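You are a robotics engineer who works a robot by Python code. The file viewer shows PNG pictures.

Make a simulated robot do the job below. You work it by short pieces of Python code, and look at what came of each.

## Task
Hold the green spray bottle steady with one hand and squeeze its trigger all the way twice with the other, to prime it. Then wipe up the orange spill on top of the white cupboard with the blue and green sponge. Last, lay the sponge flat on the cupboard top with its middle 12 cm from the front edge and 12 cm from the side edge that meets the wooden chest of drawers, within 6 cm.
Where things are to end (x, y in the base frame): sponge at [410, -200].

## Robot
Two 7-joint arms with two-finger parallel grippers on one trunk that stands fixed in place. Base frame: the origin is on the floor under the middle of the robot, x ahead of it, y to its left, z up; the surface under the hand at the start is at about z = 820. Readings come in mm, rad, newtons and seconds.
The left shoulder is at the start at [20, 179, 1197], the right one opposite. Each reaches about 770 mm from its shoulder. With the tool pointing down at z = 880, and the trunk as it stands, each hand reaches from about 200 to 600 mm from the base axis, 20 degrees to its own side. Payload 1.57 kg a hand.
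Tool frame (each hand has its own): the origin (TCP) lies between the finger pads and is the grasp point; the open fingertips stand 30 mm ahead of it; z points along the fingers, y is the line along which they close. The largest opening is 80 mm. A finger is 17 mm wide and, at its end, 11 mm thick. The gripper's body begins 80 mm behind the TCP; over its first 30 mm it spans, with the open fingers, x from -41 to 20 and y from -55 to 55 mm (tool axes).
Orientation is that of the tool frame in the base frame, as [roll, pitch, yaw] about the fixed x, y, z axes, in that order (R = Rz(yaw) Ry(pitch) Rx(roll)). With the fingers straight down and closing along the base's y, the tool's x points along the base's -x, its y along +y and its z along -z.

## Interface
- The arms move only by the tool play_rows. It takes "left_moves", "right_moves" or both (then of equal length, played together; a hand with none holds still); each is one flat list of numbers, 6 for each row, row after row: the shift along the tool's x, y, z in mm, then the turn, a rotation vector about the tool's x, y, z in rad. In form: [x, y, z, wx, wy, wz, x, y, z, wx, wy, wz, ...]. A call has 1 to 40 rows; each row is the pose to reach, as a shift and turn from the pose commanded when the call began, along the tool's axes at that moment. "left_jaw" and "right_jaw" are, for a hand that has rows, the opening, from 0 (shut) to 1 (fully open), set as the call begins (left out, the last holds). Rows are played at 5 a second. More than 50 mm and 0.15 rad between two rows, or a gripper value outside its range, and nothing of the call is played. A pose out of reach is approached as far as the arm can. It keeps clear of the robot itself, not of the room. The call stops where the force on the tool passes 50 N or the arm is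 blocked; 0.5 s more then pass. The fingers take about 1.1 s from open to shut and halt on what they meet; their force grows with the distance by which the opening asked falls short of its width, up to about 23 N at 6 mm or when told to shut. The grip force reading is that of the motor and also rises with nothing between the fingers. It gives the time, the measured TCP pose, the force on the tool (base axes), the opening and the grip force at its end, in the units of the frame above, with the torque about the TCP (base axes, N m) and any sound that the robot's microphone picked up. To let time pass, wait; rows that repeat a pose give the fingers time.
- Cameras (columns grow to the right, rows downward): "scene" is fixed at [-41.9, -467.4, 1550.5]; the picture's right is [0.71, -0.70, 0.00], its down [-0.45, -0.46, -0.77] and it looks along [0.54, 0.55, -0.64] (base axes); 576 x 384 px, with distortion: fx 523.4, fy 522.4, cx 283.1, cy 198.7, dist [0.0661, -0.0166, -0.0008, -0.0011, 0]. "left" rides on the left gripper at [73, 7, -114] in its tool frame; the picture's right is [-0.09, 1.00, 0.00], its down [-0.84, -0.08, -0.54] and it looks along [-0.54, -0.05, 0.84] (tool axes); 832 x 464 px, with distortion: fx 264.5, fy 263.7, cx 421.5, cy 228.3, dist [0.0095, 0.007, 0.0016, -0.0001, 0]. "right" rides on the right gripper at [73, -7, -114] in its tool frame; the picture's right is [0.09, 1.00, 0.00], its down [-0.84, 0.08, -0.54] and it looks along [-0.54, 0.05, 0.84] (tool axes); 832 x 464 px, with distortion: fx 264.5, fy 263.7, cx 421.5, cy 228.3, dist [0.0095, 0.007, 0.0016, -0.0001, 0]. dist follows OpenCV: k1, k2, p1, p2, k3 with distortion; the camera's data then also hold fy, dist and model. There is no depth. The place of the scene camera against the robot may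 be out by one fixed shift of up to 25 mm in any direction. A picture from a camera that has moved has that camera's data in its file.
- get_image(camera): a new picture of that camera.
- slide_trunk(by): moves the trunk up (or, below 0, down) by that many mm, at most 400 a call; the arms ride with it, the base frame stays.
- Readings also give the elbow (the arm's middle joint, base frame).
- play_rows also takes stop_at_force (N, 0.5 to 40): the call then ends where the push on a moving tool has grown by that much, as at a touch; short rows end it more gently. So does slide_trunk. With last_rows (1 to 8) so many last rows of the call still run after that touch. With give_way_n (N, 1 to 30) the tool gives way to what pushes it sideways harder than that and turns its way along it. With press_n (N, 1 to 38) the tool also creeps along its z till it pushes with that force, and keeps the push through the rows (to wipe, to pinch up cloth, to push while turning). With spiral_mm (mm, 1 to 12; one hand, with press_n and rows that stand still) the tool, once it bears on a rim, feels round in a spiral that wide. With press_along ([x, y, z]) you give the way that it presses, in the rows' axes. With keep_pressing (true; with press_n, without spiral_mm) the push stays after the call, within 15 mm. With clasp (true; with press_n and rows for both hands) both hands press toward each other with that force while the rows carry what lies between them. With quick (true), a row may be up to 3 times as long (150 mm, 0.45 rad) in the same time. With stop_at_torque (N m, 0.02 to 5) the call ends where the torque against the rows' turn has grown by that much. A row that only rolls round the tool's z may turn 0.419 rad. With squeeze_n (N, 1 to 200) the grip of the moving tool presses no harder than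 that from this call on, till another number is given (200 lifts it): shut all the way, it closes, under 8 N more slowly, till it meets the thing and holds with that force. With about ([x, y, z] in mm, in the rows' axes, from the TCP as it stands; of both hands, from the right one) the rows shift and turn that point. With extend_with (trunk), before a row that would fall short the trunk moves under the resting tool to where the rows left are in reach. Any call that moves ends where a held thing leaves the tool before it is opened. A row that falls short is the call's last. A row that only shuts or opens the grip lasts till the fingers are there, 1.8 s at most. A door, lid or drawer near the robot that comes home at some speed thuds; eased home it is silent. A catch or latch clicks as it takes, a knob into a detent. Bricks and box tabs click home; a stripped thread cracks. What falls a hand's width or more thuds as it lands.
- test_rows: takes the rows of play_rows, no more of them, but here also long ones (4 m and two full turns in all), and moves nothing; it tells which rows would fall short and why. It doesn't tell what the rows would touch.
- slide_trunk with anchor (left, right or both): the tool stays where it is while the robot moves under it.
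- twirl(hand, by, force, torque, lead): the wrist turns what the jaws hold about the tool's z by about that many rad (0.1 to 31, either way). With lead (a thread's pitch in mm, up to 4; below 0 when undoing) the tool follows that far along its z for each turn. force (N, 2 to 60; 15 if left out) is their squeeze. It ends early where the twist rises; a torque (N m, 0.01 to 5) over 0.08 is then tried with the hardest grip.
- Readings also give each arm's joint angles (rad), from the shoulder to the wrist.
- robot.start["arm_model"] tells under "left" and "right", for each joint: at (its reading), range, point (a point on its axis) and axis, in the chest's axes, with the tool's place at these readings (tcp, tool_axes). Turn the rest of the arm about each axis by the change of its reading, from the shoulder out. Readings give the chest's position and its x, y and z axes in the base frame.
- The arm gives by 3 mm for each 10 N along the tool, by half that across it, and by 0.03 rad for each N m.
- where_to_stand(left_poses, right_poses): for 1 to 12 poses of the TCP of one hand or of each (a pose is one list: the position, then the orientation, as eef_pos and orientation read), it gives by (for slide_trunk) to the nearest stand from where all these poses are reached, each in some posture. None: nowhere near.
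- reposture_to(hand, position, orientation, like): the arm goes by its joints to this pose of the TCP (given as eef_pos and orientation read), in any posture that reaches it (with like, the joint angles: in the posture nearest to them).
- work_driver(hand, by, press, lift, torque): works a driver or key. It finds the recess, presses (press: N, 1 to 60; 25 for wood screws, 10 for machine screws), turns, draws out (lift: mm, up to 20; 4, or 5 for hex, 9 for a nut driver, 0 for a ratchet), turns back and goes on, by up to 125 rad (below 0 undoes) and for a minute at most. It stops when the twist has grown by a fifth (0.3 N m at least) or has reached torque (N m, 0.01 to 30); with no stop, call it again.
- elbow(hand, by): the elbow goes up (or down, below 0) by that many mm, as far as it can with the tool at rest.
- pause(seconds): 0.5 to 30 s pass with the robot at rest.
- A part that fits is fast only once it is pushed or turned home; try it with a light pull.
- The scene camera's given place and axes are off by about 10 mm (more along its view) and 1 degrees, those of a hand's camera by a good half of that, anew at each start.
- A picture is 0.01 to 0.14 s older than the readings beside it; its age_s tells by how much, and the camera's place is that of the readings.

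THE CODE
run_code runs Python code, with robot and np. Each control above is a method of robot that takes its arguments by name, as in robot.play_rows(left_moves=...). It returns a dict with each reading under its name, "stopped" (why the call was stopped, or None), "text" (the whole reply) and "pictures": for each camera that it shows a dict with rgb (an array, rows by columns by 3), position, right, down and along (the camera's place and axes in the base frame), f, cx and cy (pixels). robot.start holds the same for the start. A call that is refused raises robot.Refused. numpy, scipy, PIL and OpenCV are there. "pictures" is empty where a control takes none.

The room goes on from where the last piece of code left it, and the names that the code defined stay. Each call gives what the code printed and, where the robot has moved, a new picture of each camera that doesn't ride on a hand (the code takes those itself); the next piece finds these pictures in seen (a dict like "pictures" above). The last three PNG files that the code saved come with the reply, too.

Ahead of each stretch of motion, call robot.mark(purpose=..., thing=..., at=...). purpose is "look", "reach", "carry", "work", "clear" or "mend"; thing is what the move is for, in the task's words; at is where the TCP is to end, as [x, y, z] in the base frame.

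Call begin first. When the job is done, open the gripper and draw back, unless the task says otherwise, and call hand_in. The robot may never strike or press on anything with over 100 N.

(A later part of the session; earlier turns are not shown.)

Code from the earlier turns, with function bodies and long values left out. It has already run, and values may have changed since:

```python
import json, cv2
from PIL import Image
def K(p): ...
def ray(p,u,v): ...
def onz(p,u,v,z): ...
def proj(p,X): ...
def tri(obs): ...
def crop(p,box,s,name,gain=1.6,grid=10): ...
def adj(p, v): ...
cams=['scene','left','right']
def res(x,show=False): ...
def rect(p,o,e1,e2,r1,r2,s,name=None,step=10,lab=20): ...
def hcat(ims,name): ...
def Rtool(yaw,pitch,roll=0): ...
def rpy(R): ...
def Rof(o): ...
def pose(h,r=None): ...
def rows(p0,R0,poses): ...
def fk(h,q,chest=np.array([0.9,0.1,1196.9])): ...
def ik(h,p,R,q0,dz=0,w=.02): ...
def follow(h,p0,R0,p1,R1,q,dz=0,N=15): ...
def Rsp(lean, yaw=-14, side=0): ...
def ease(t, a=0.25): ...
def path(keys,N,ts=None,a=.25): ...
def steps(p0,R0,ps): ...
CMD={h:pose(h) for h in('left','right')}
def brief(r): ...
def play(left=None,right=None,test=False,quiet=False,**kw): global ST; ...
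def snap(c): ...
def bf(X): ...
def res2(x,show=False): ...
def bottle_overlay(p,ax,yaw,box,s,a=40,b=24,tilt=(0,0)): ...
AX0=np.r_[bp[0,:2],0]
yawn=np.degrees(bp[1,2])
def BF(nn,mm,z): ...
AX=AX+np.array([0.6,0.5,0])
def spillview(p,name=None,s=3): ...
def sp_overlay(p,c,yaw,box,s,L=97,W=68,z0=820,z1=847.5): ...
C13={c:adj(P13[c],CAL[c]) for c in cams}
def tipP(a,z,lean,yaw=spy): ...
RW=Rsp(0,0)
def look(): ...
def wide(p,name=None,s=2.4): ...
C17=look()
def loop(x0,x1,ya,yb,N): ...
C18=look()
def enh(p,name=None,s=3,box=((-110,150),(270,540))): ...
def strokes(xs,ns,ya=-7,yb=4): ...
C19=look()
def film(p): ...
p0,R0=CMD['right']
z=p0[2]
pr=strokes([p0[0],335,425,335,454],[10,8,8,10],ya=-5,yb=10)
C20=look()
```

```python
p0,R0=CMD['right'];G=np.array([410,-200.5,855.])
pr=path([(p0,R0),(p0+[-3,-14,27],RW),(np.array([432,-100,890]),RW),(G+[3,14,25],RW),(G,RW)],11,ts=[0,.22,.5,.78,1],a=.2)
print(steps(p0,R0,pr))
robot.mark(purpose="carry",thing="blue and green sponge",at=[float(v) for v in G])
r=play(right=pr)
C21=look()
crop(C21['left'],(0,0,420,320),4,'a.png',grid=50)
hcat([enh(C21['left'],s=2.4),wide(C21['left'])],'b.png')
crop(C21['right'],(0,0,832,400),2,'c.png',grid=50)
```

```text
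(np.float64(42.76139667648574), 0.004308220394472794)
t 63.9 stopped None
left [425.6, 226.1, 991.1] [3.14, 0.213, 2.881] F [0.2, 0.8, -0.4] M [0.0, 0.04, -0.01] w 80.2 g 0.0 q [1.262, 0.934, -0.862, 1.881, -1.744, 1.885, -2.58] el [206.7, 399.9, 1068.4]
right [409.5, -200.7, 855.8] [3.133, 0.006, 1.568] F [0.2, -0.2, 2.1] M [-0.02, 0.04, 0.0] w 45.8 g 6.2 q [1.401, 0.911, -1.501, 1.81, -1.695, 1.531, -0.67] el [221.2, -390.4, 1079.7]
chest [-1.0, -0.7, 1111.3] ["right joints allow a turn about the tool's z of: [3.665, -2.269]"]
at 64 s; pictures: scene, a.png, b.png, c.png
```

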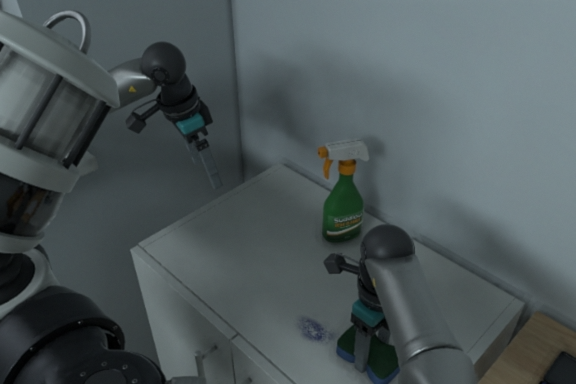

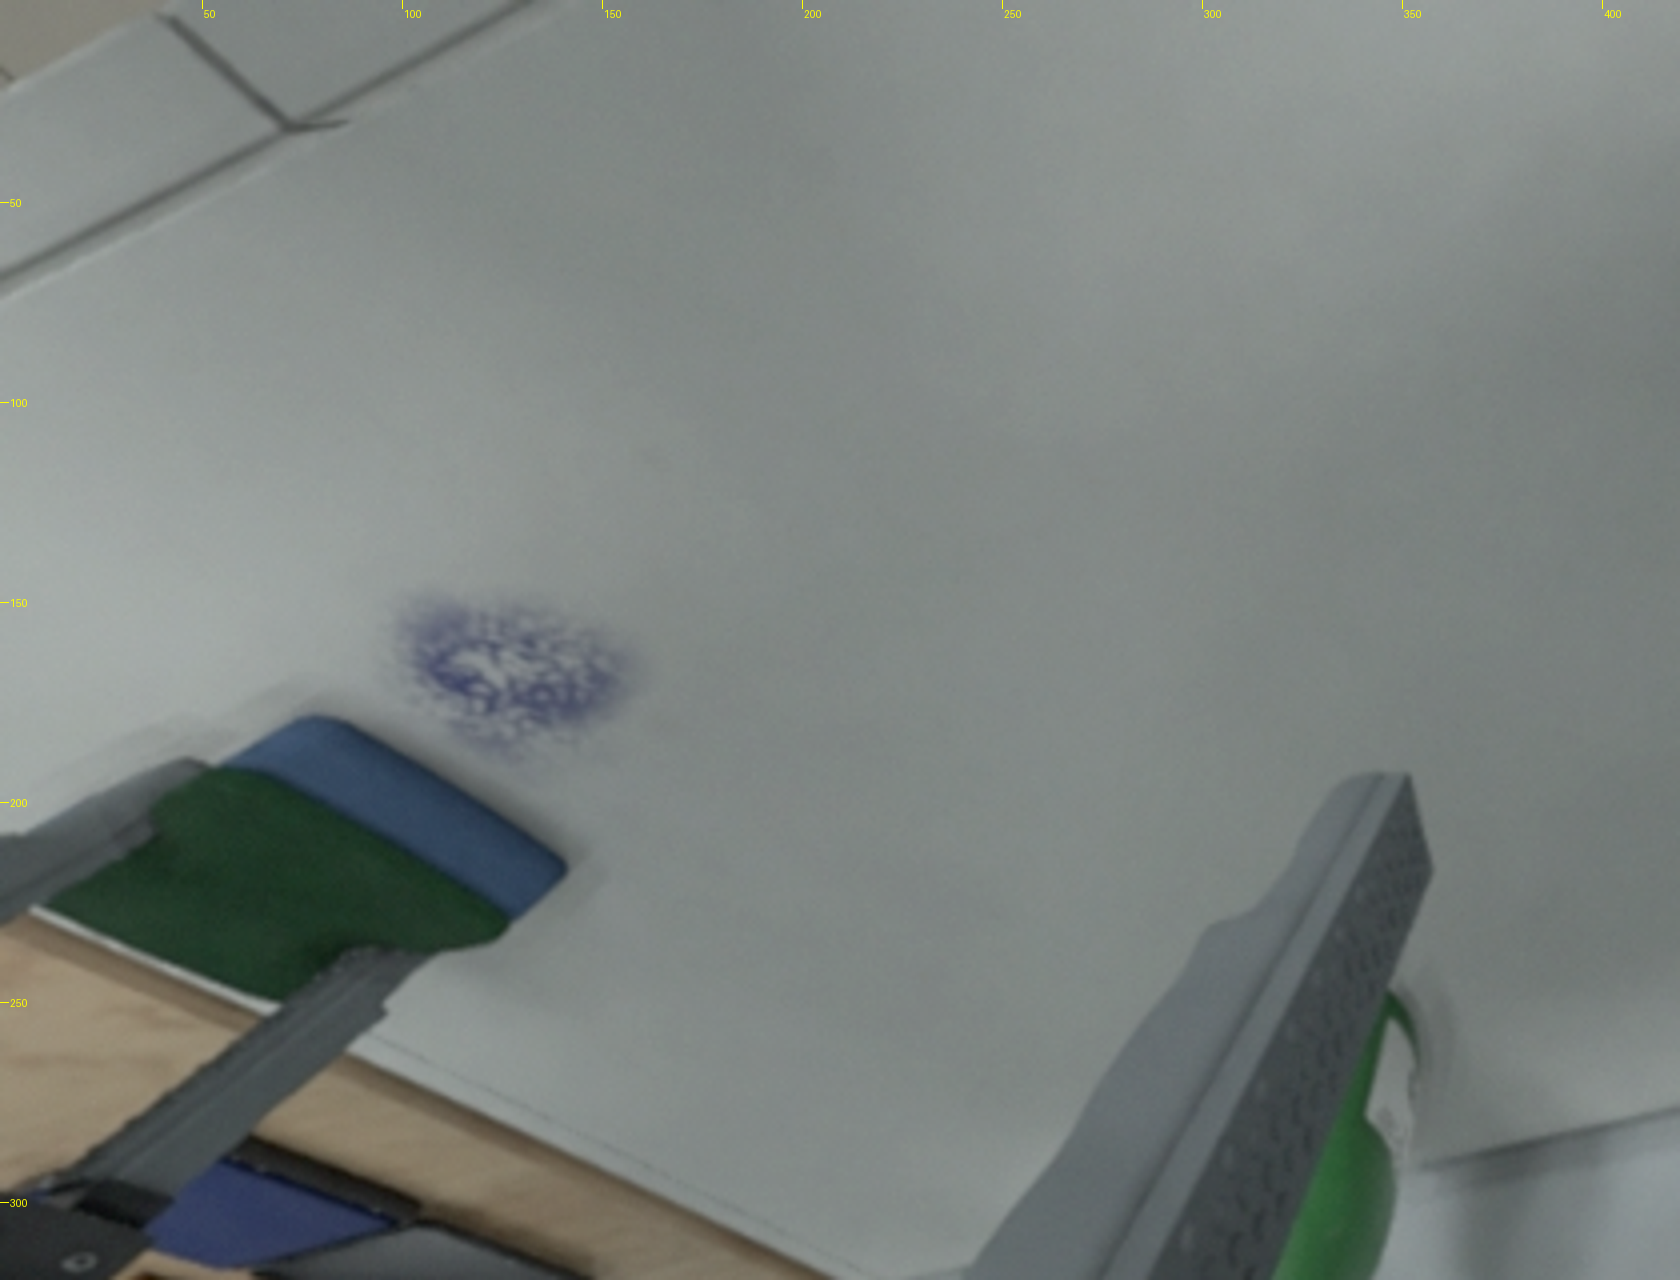

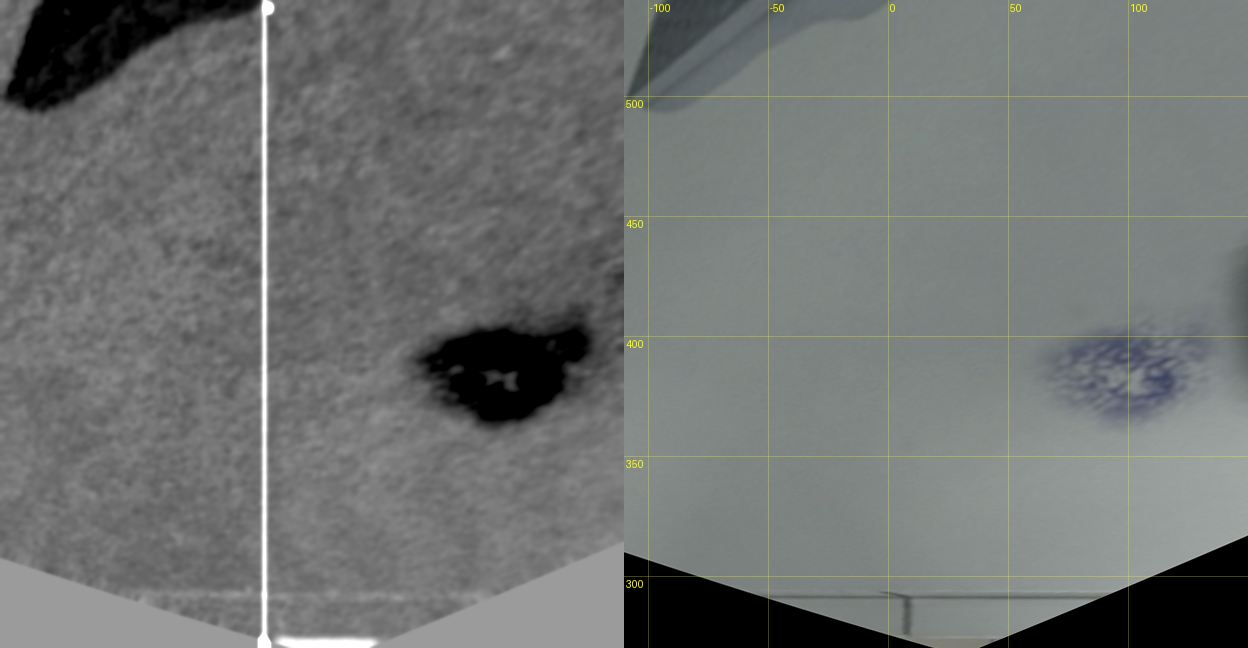

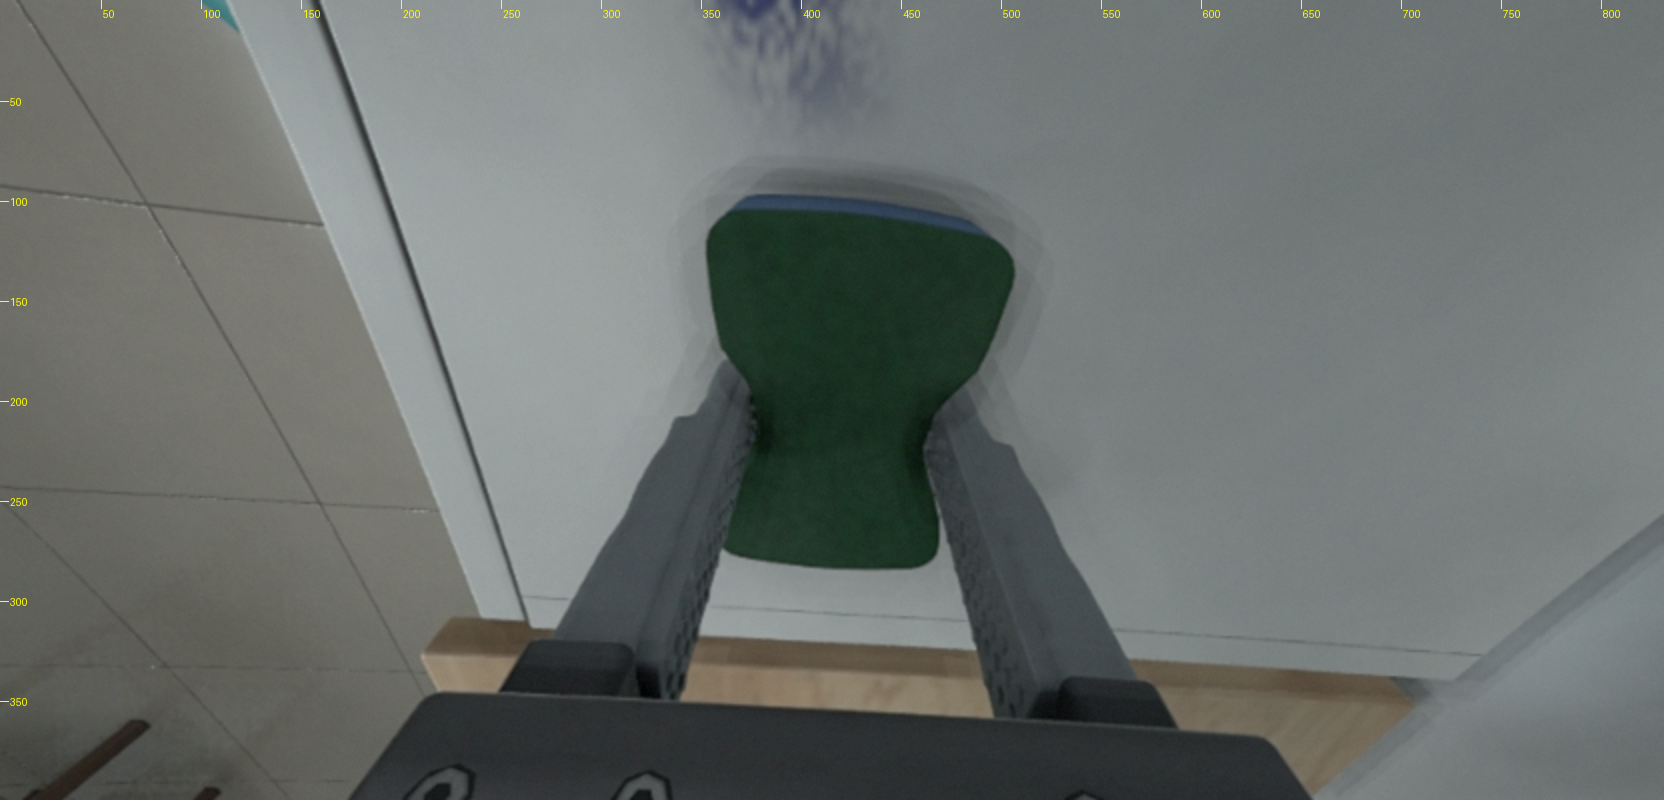

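```python
p0,R0=CMD['right'];U=p0+[0,0,135]
robot.mark(purpose="clear",thing="blue and green sponge",at=[float(v) for v in U])
r=play(right=[(p0,R0)],right_jaw=1.0,quiet=True);print(r['right_width'])
if r['right_width']>75: r=play(right=path([(p0,R0),(U,R0)],7,a=.3))
C22=look()
rect(C22['right'],[0,0,850],[0,-1,0],[1,0,0],(120,290),(330,490),4,'a.png')
hcat([bottle_overlay(C22['scene'],AX,yawn,(290,125,400,260),6,41,27),crop(C22['scene'],(220,220,480,384),4,None,grid=0)],'b.png')
crop(C22['right'],(0,0,832,464),2,'c.png',grid=0)
print('bottle from first place',np.linalg.norm(AX-AX0))
```

```text
79.8
t 66.5 stopped None
left [425.7, 226.0, 990.9] [3.14, 0.211, 2.881] F [0.7, 0.2, -0.6] M [0.02, 0.0, 0.0] w 80.2 g 0.1 q [1.264, 0.935, -0.866, 1.883, -1.742, 1.881, -2.58] el [204.9, 400.7, 1072.5]
right [407.2, -199.8, 988.6] [3.134, 0.005, 1.559] F [-0.1, -1.3, -1.1] M [0.01, 0.0, -0.03] w 79.8 g 0.0 q [1.656, 0.888, -1.386, 1.782, -1.473, 1.803, -0.649] el [224.4, -387.3, 1134.0]
chest [-0.8, -0.9, 1111.8] ["right joints allow a turn about the tool's z of: [3.665, -2.269]"]
bottle from first place 24.7134614153999
at 67 s; pictures: scene, a.png, b.png, c.png
```

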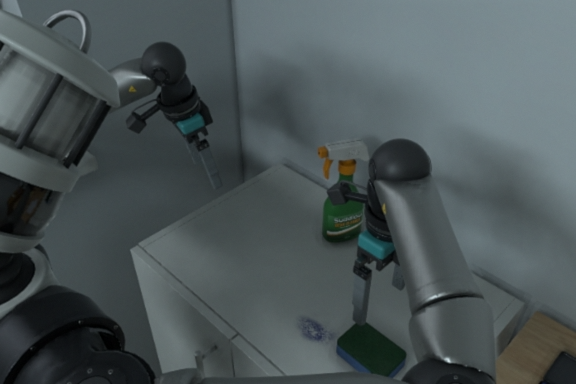

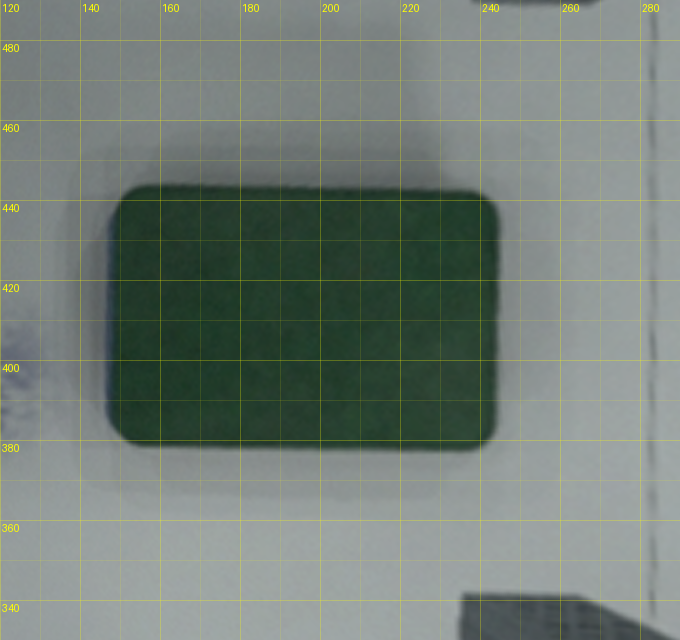

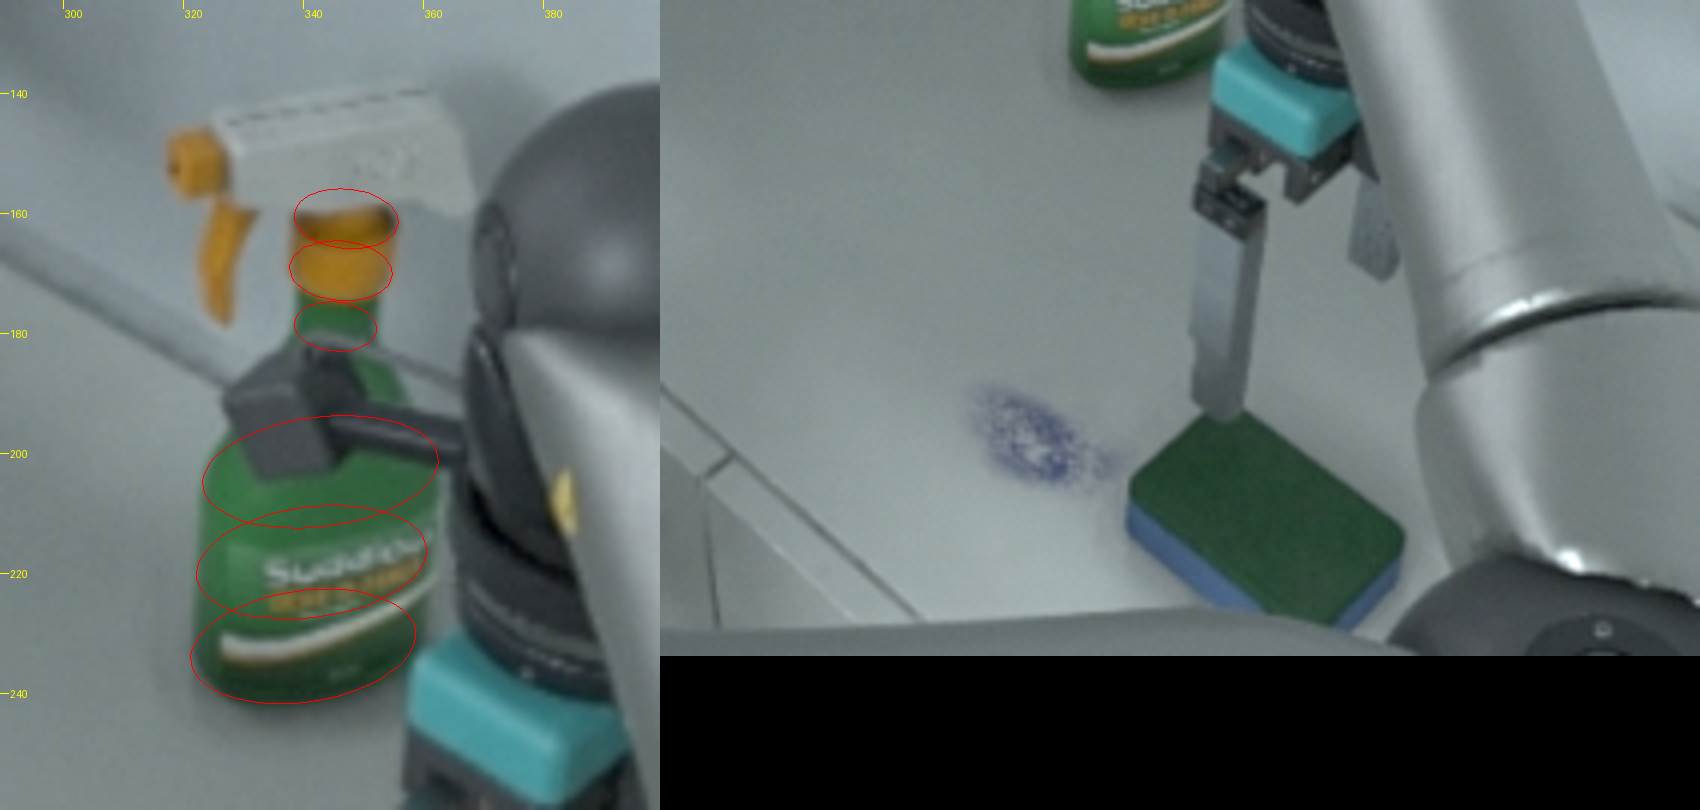

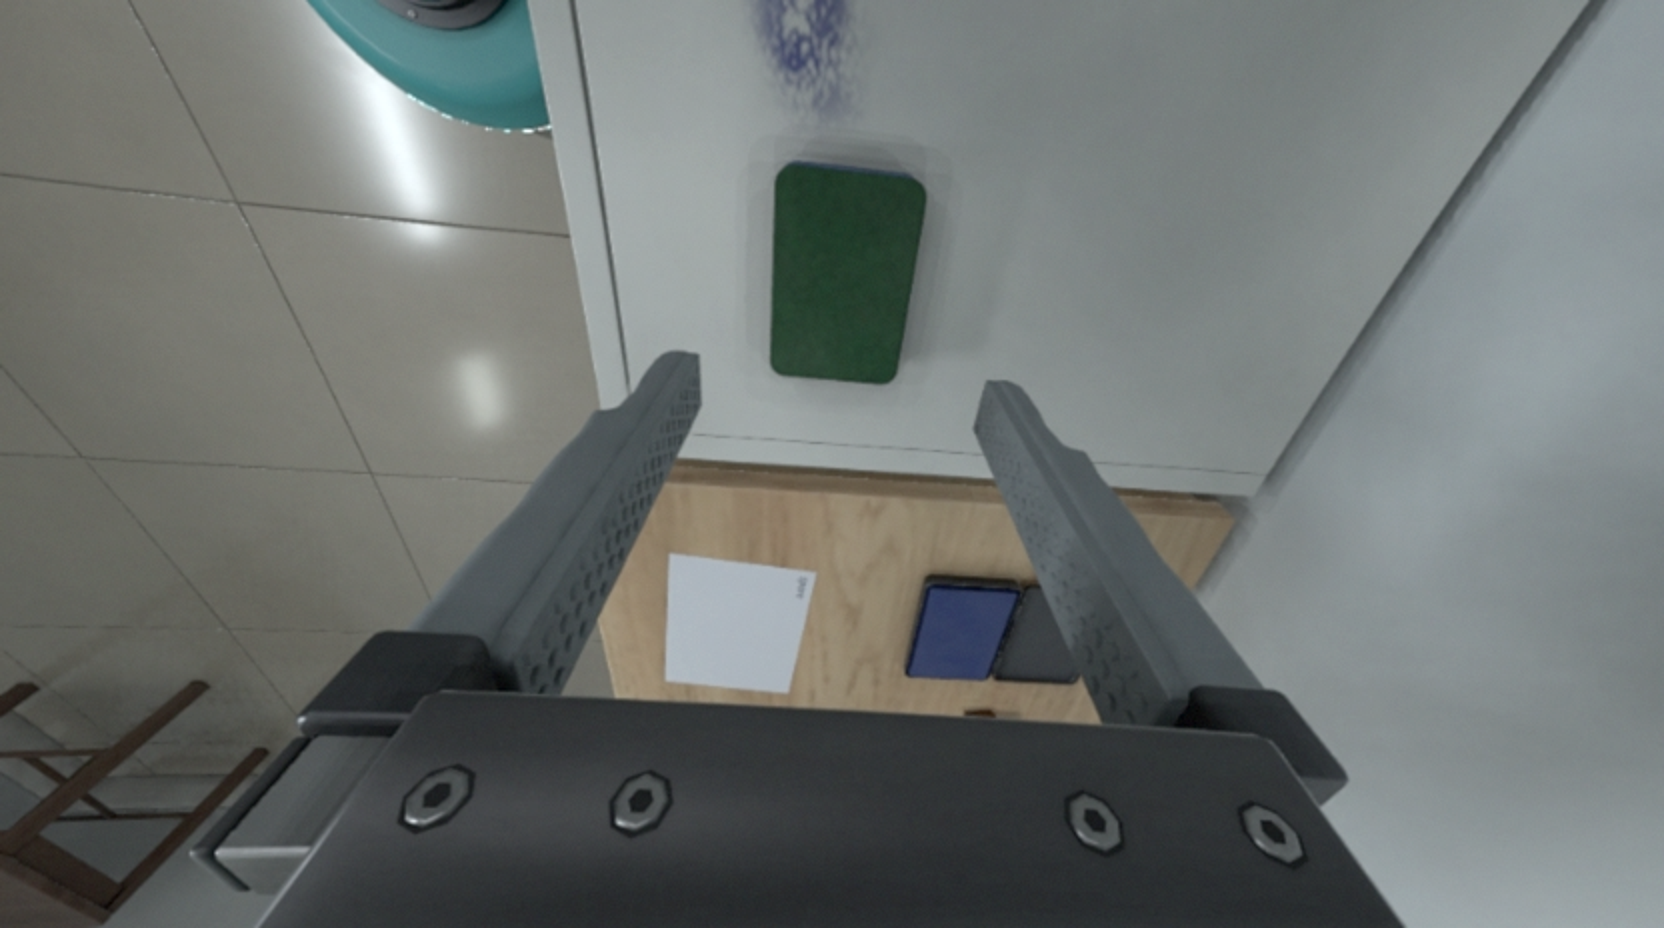

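Request:
hand_in()

```text
Handed in.
```

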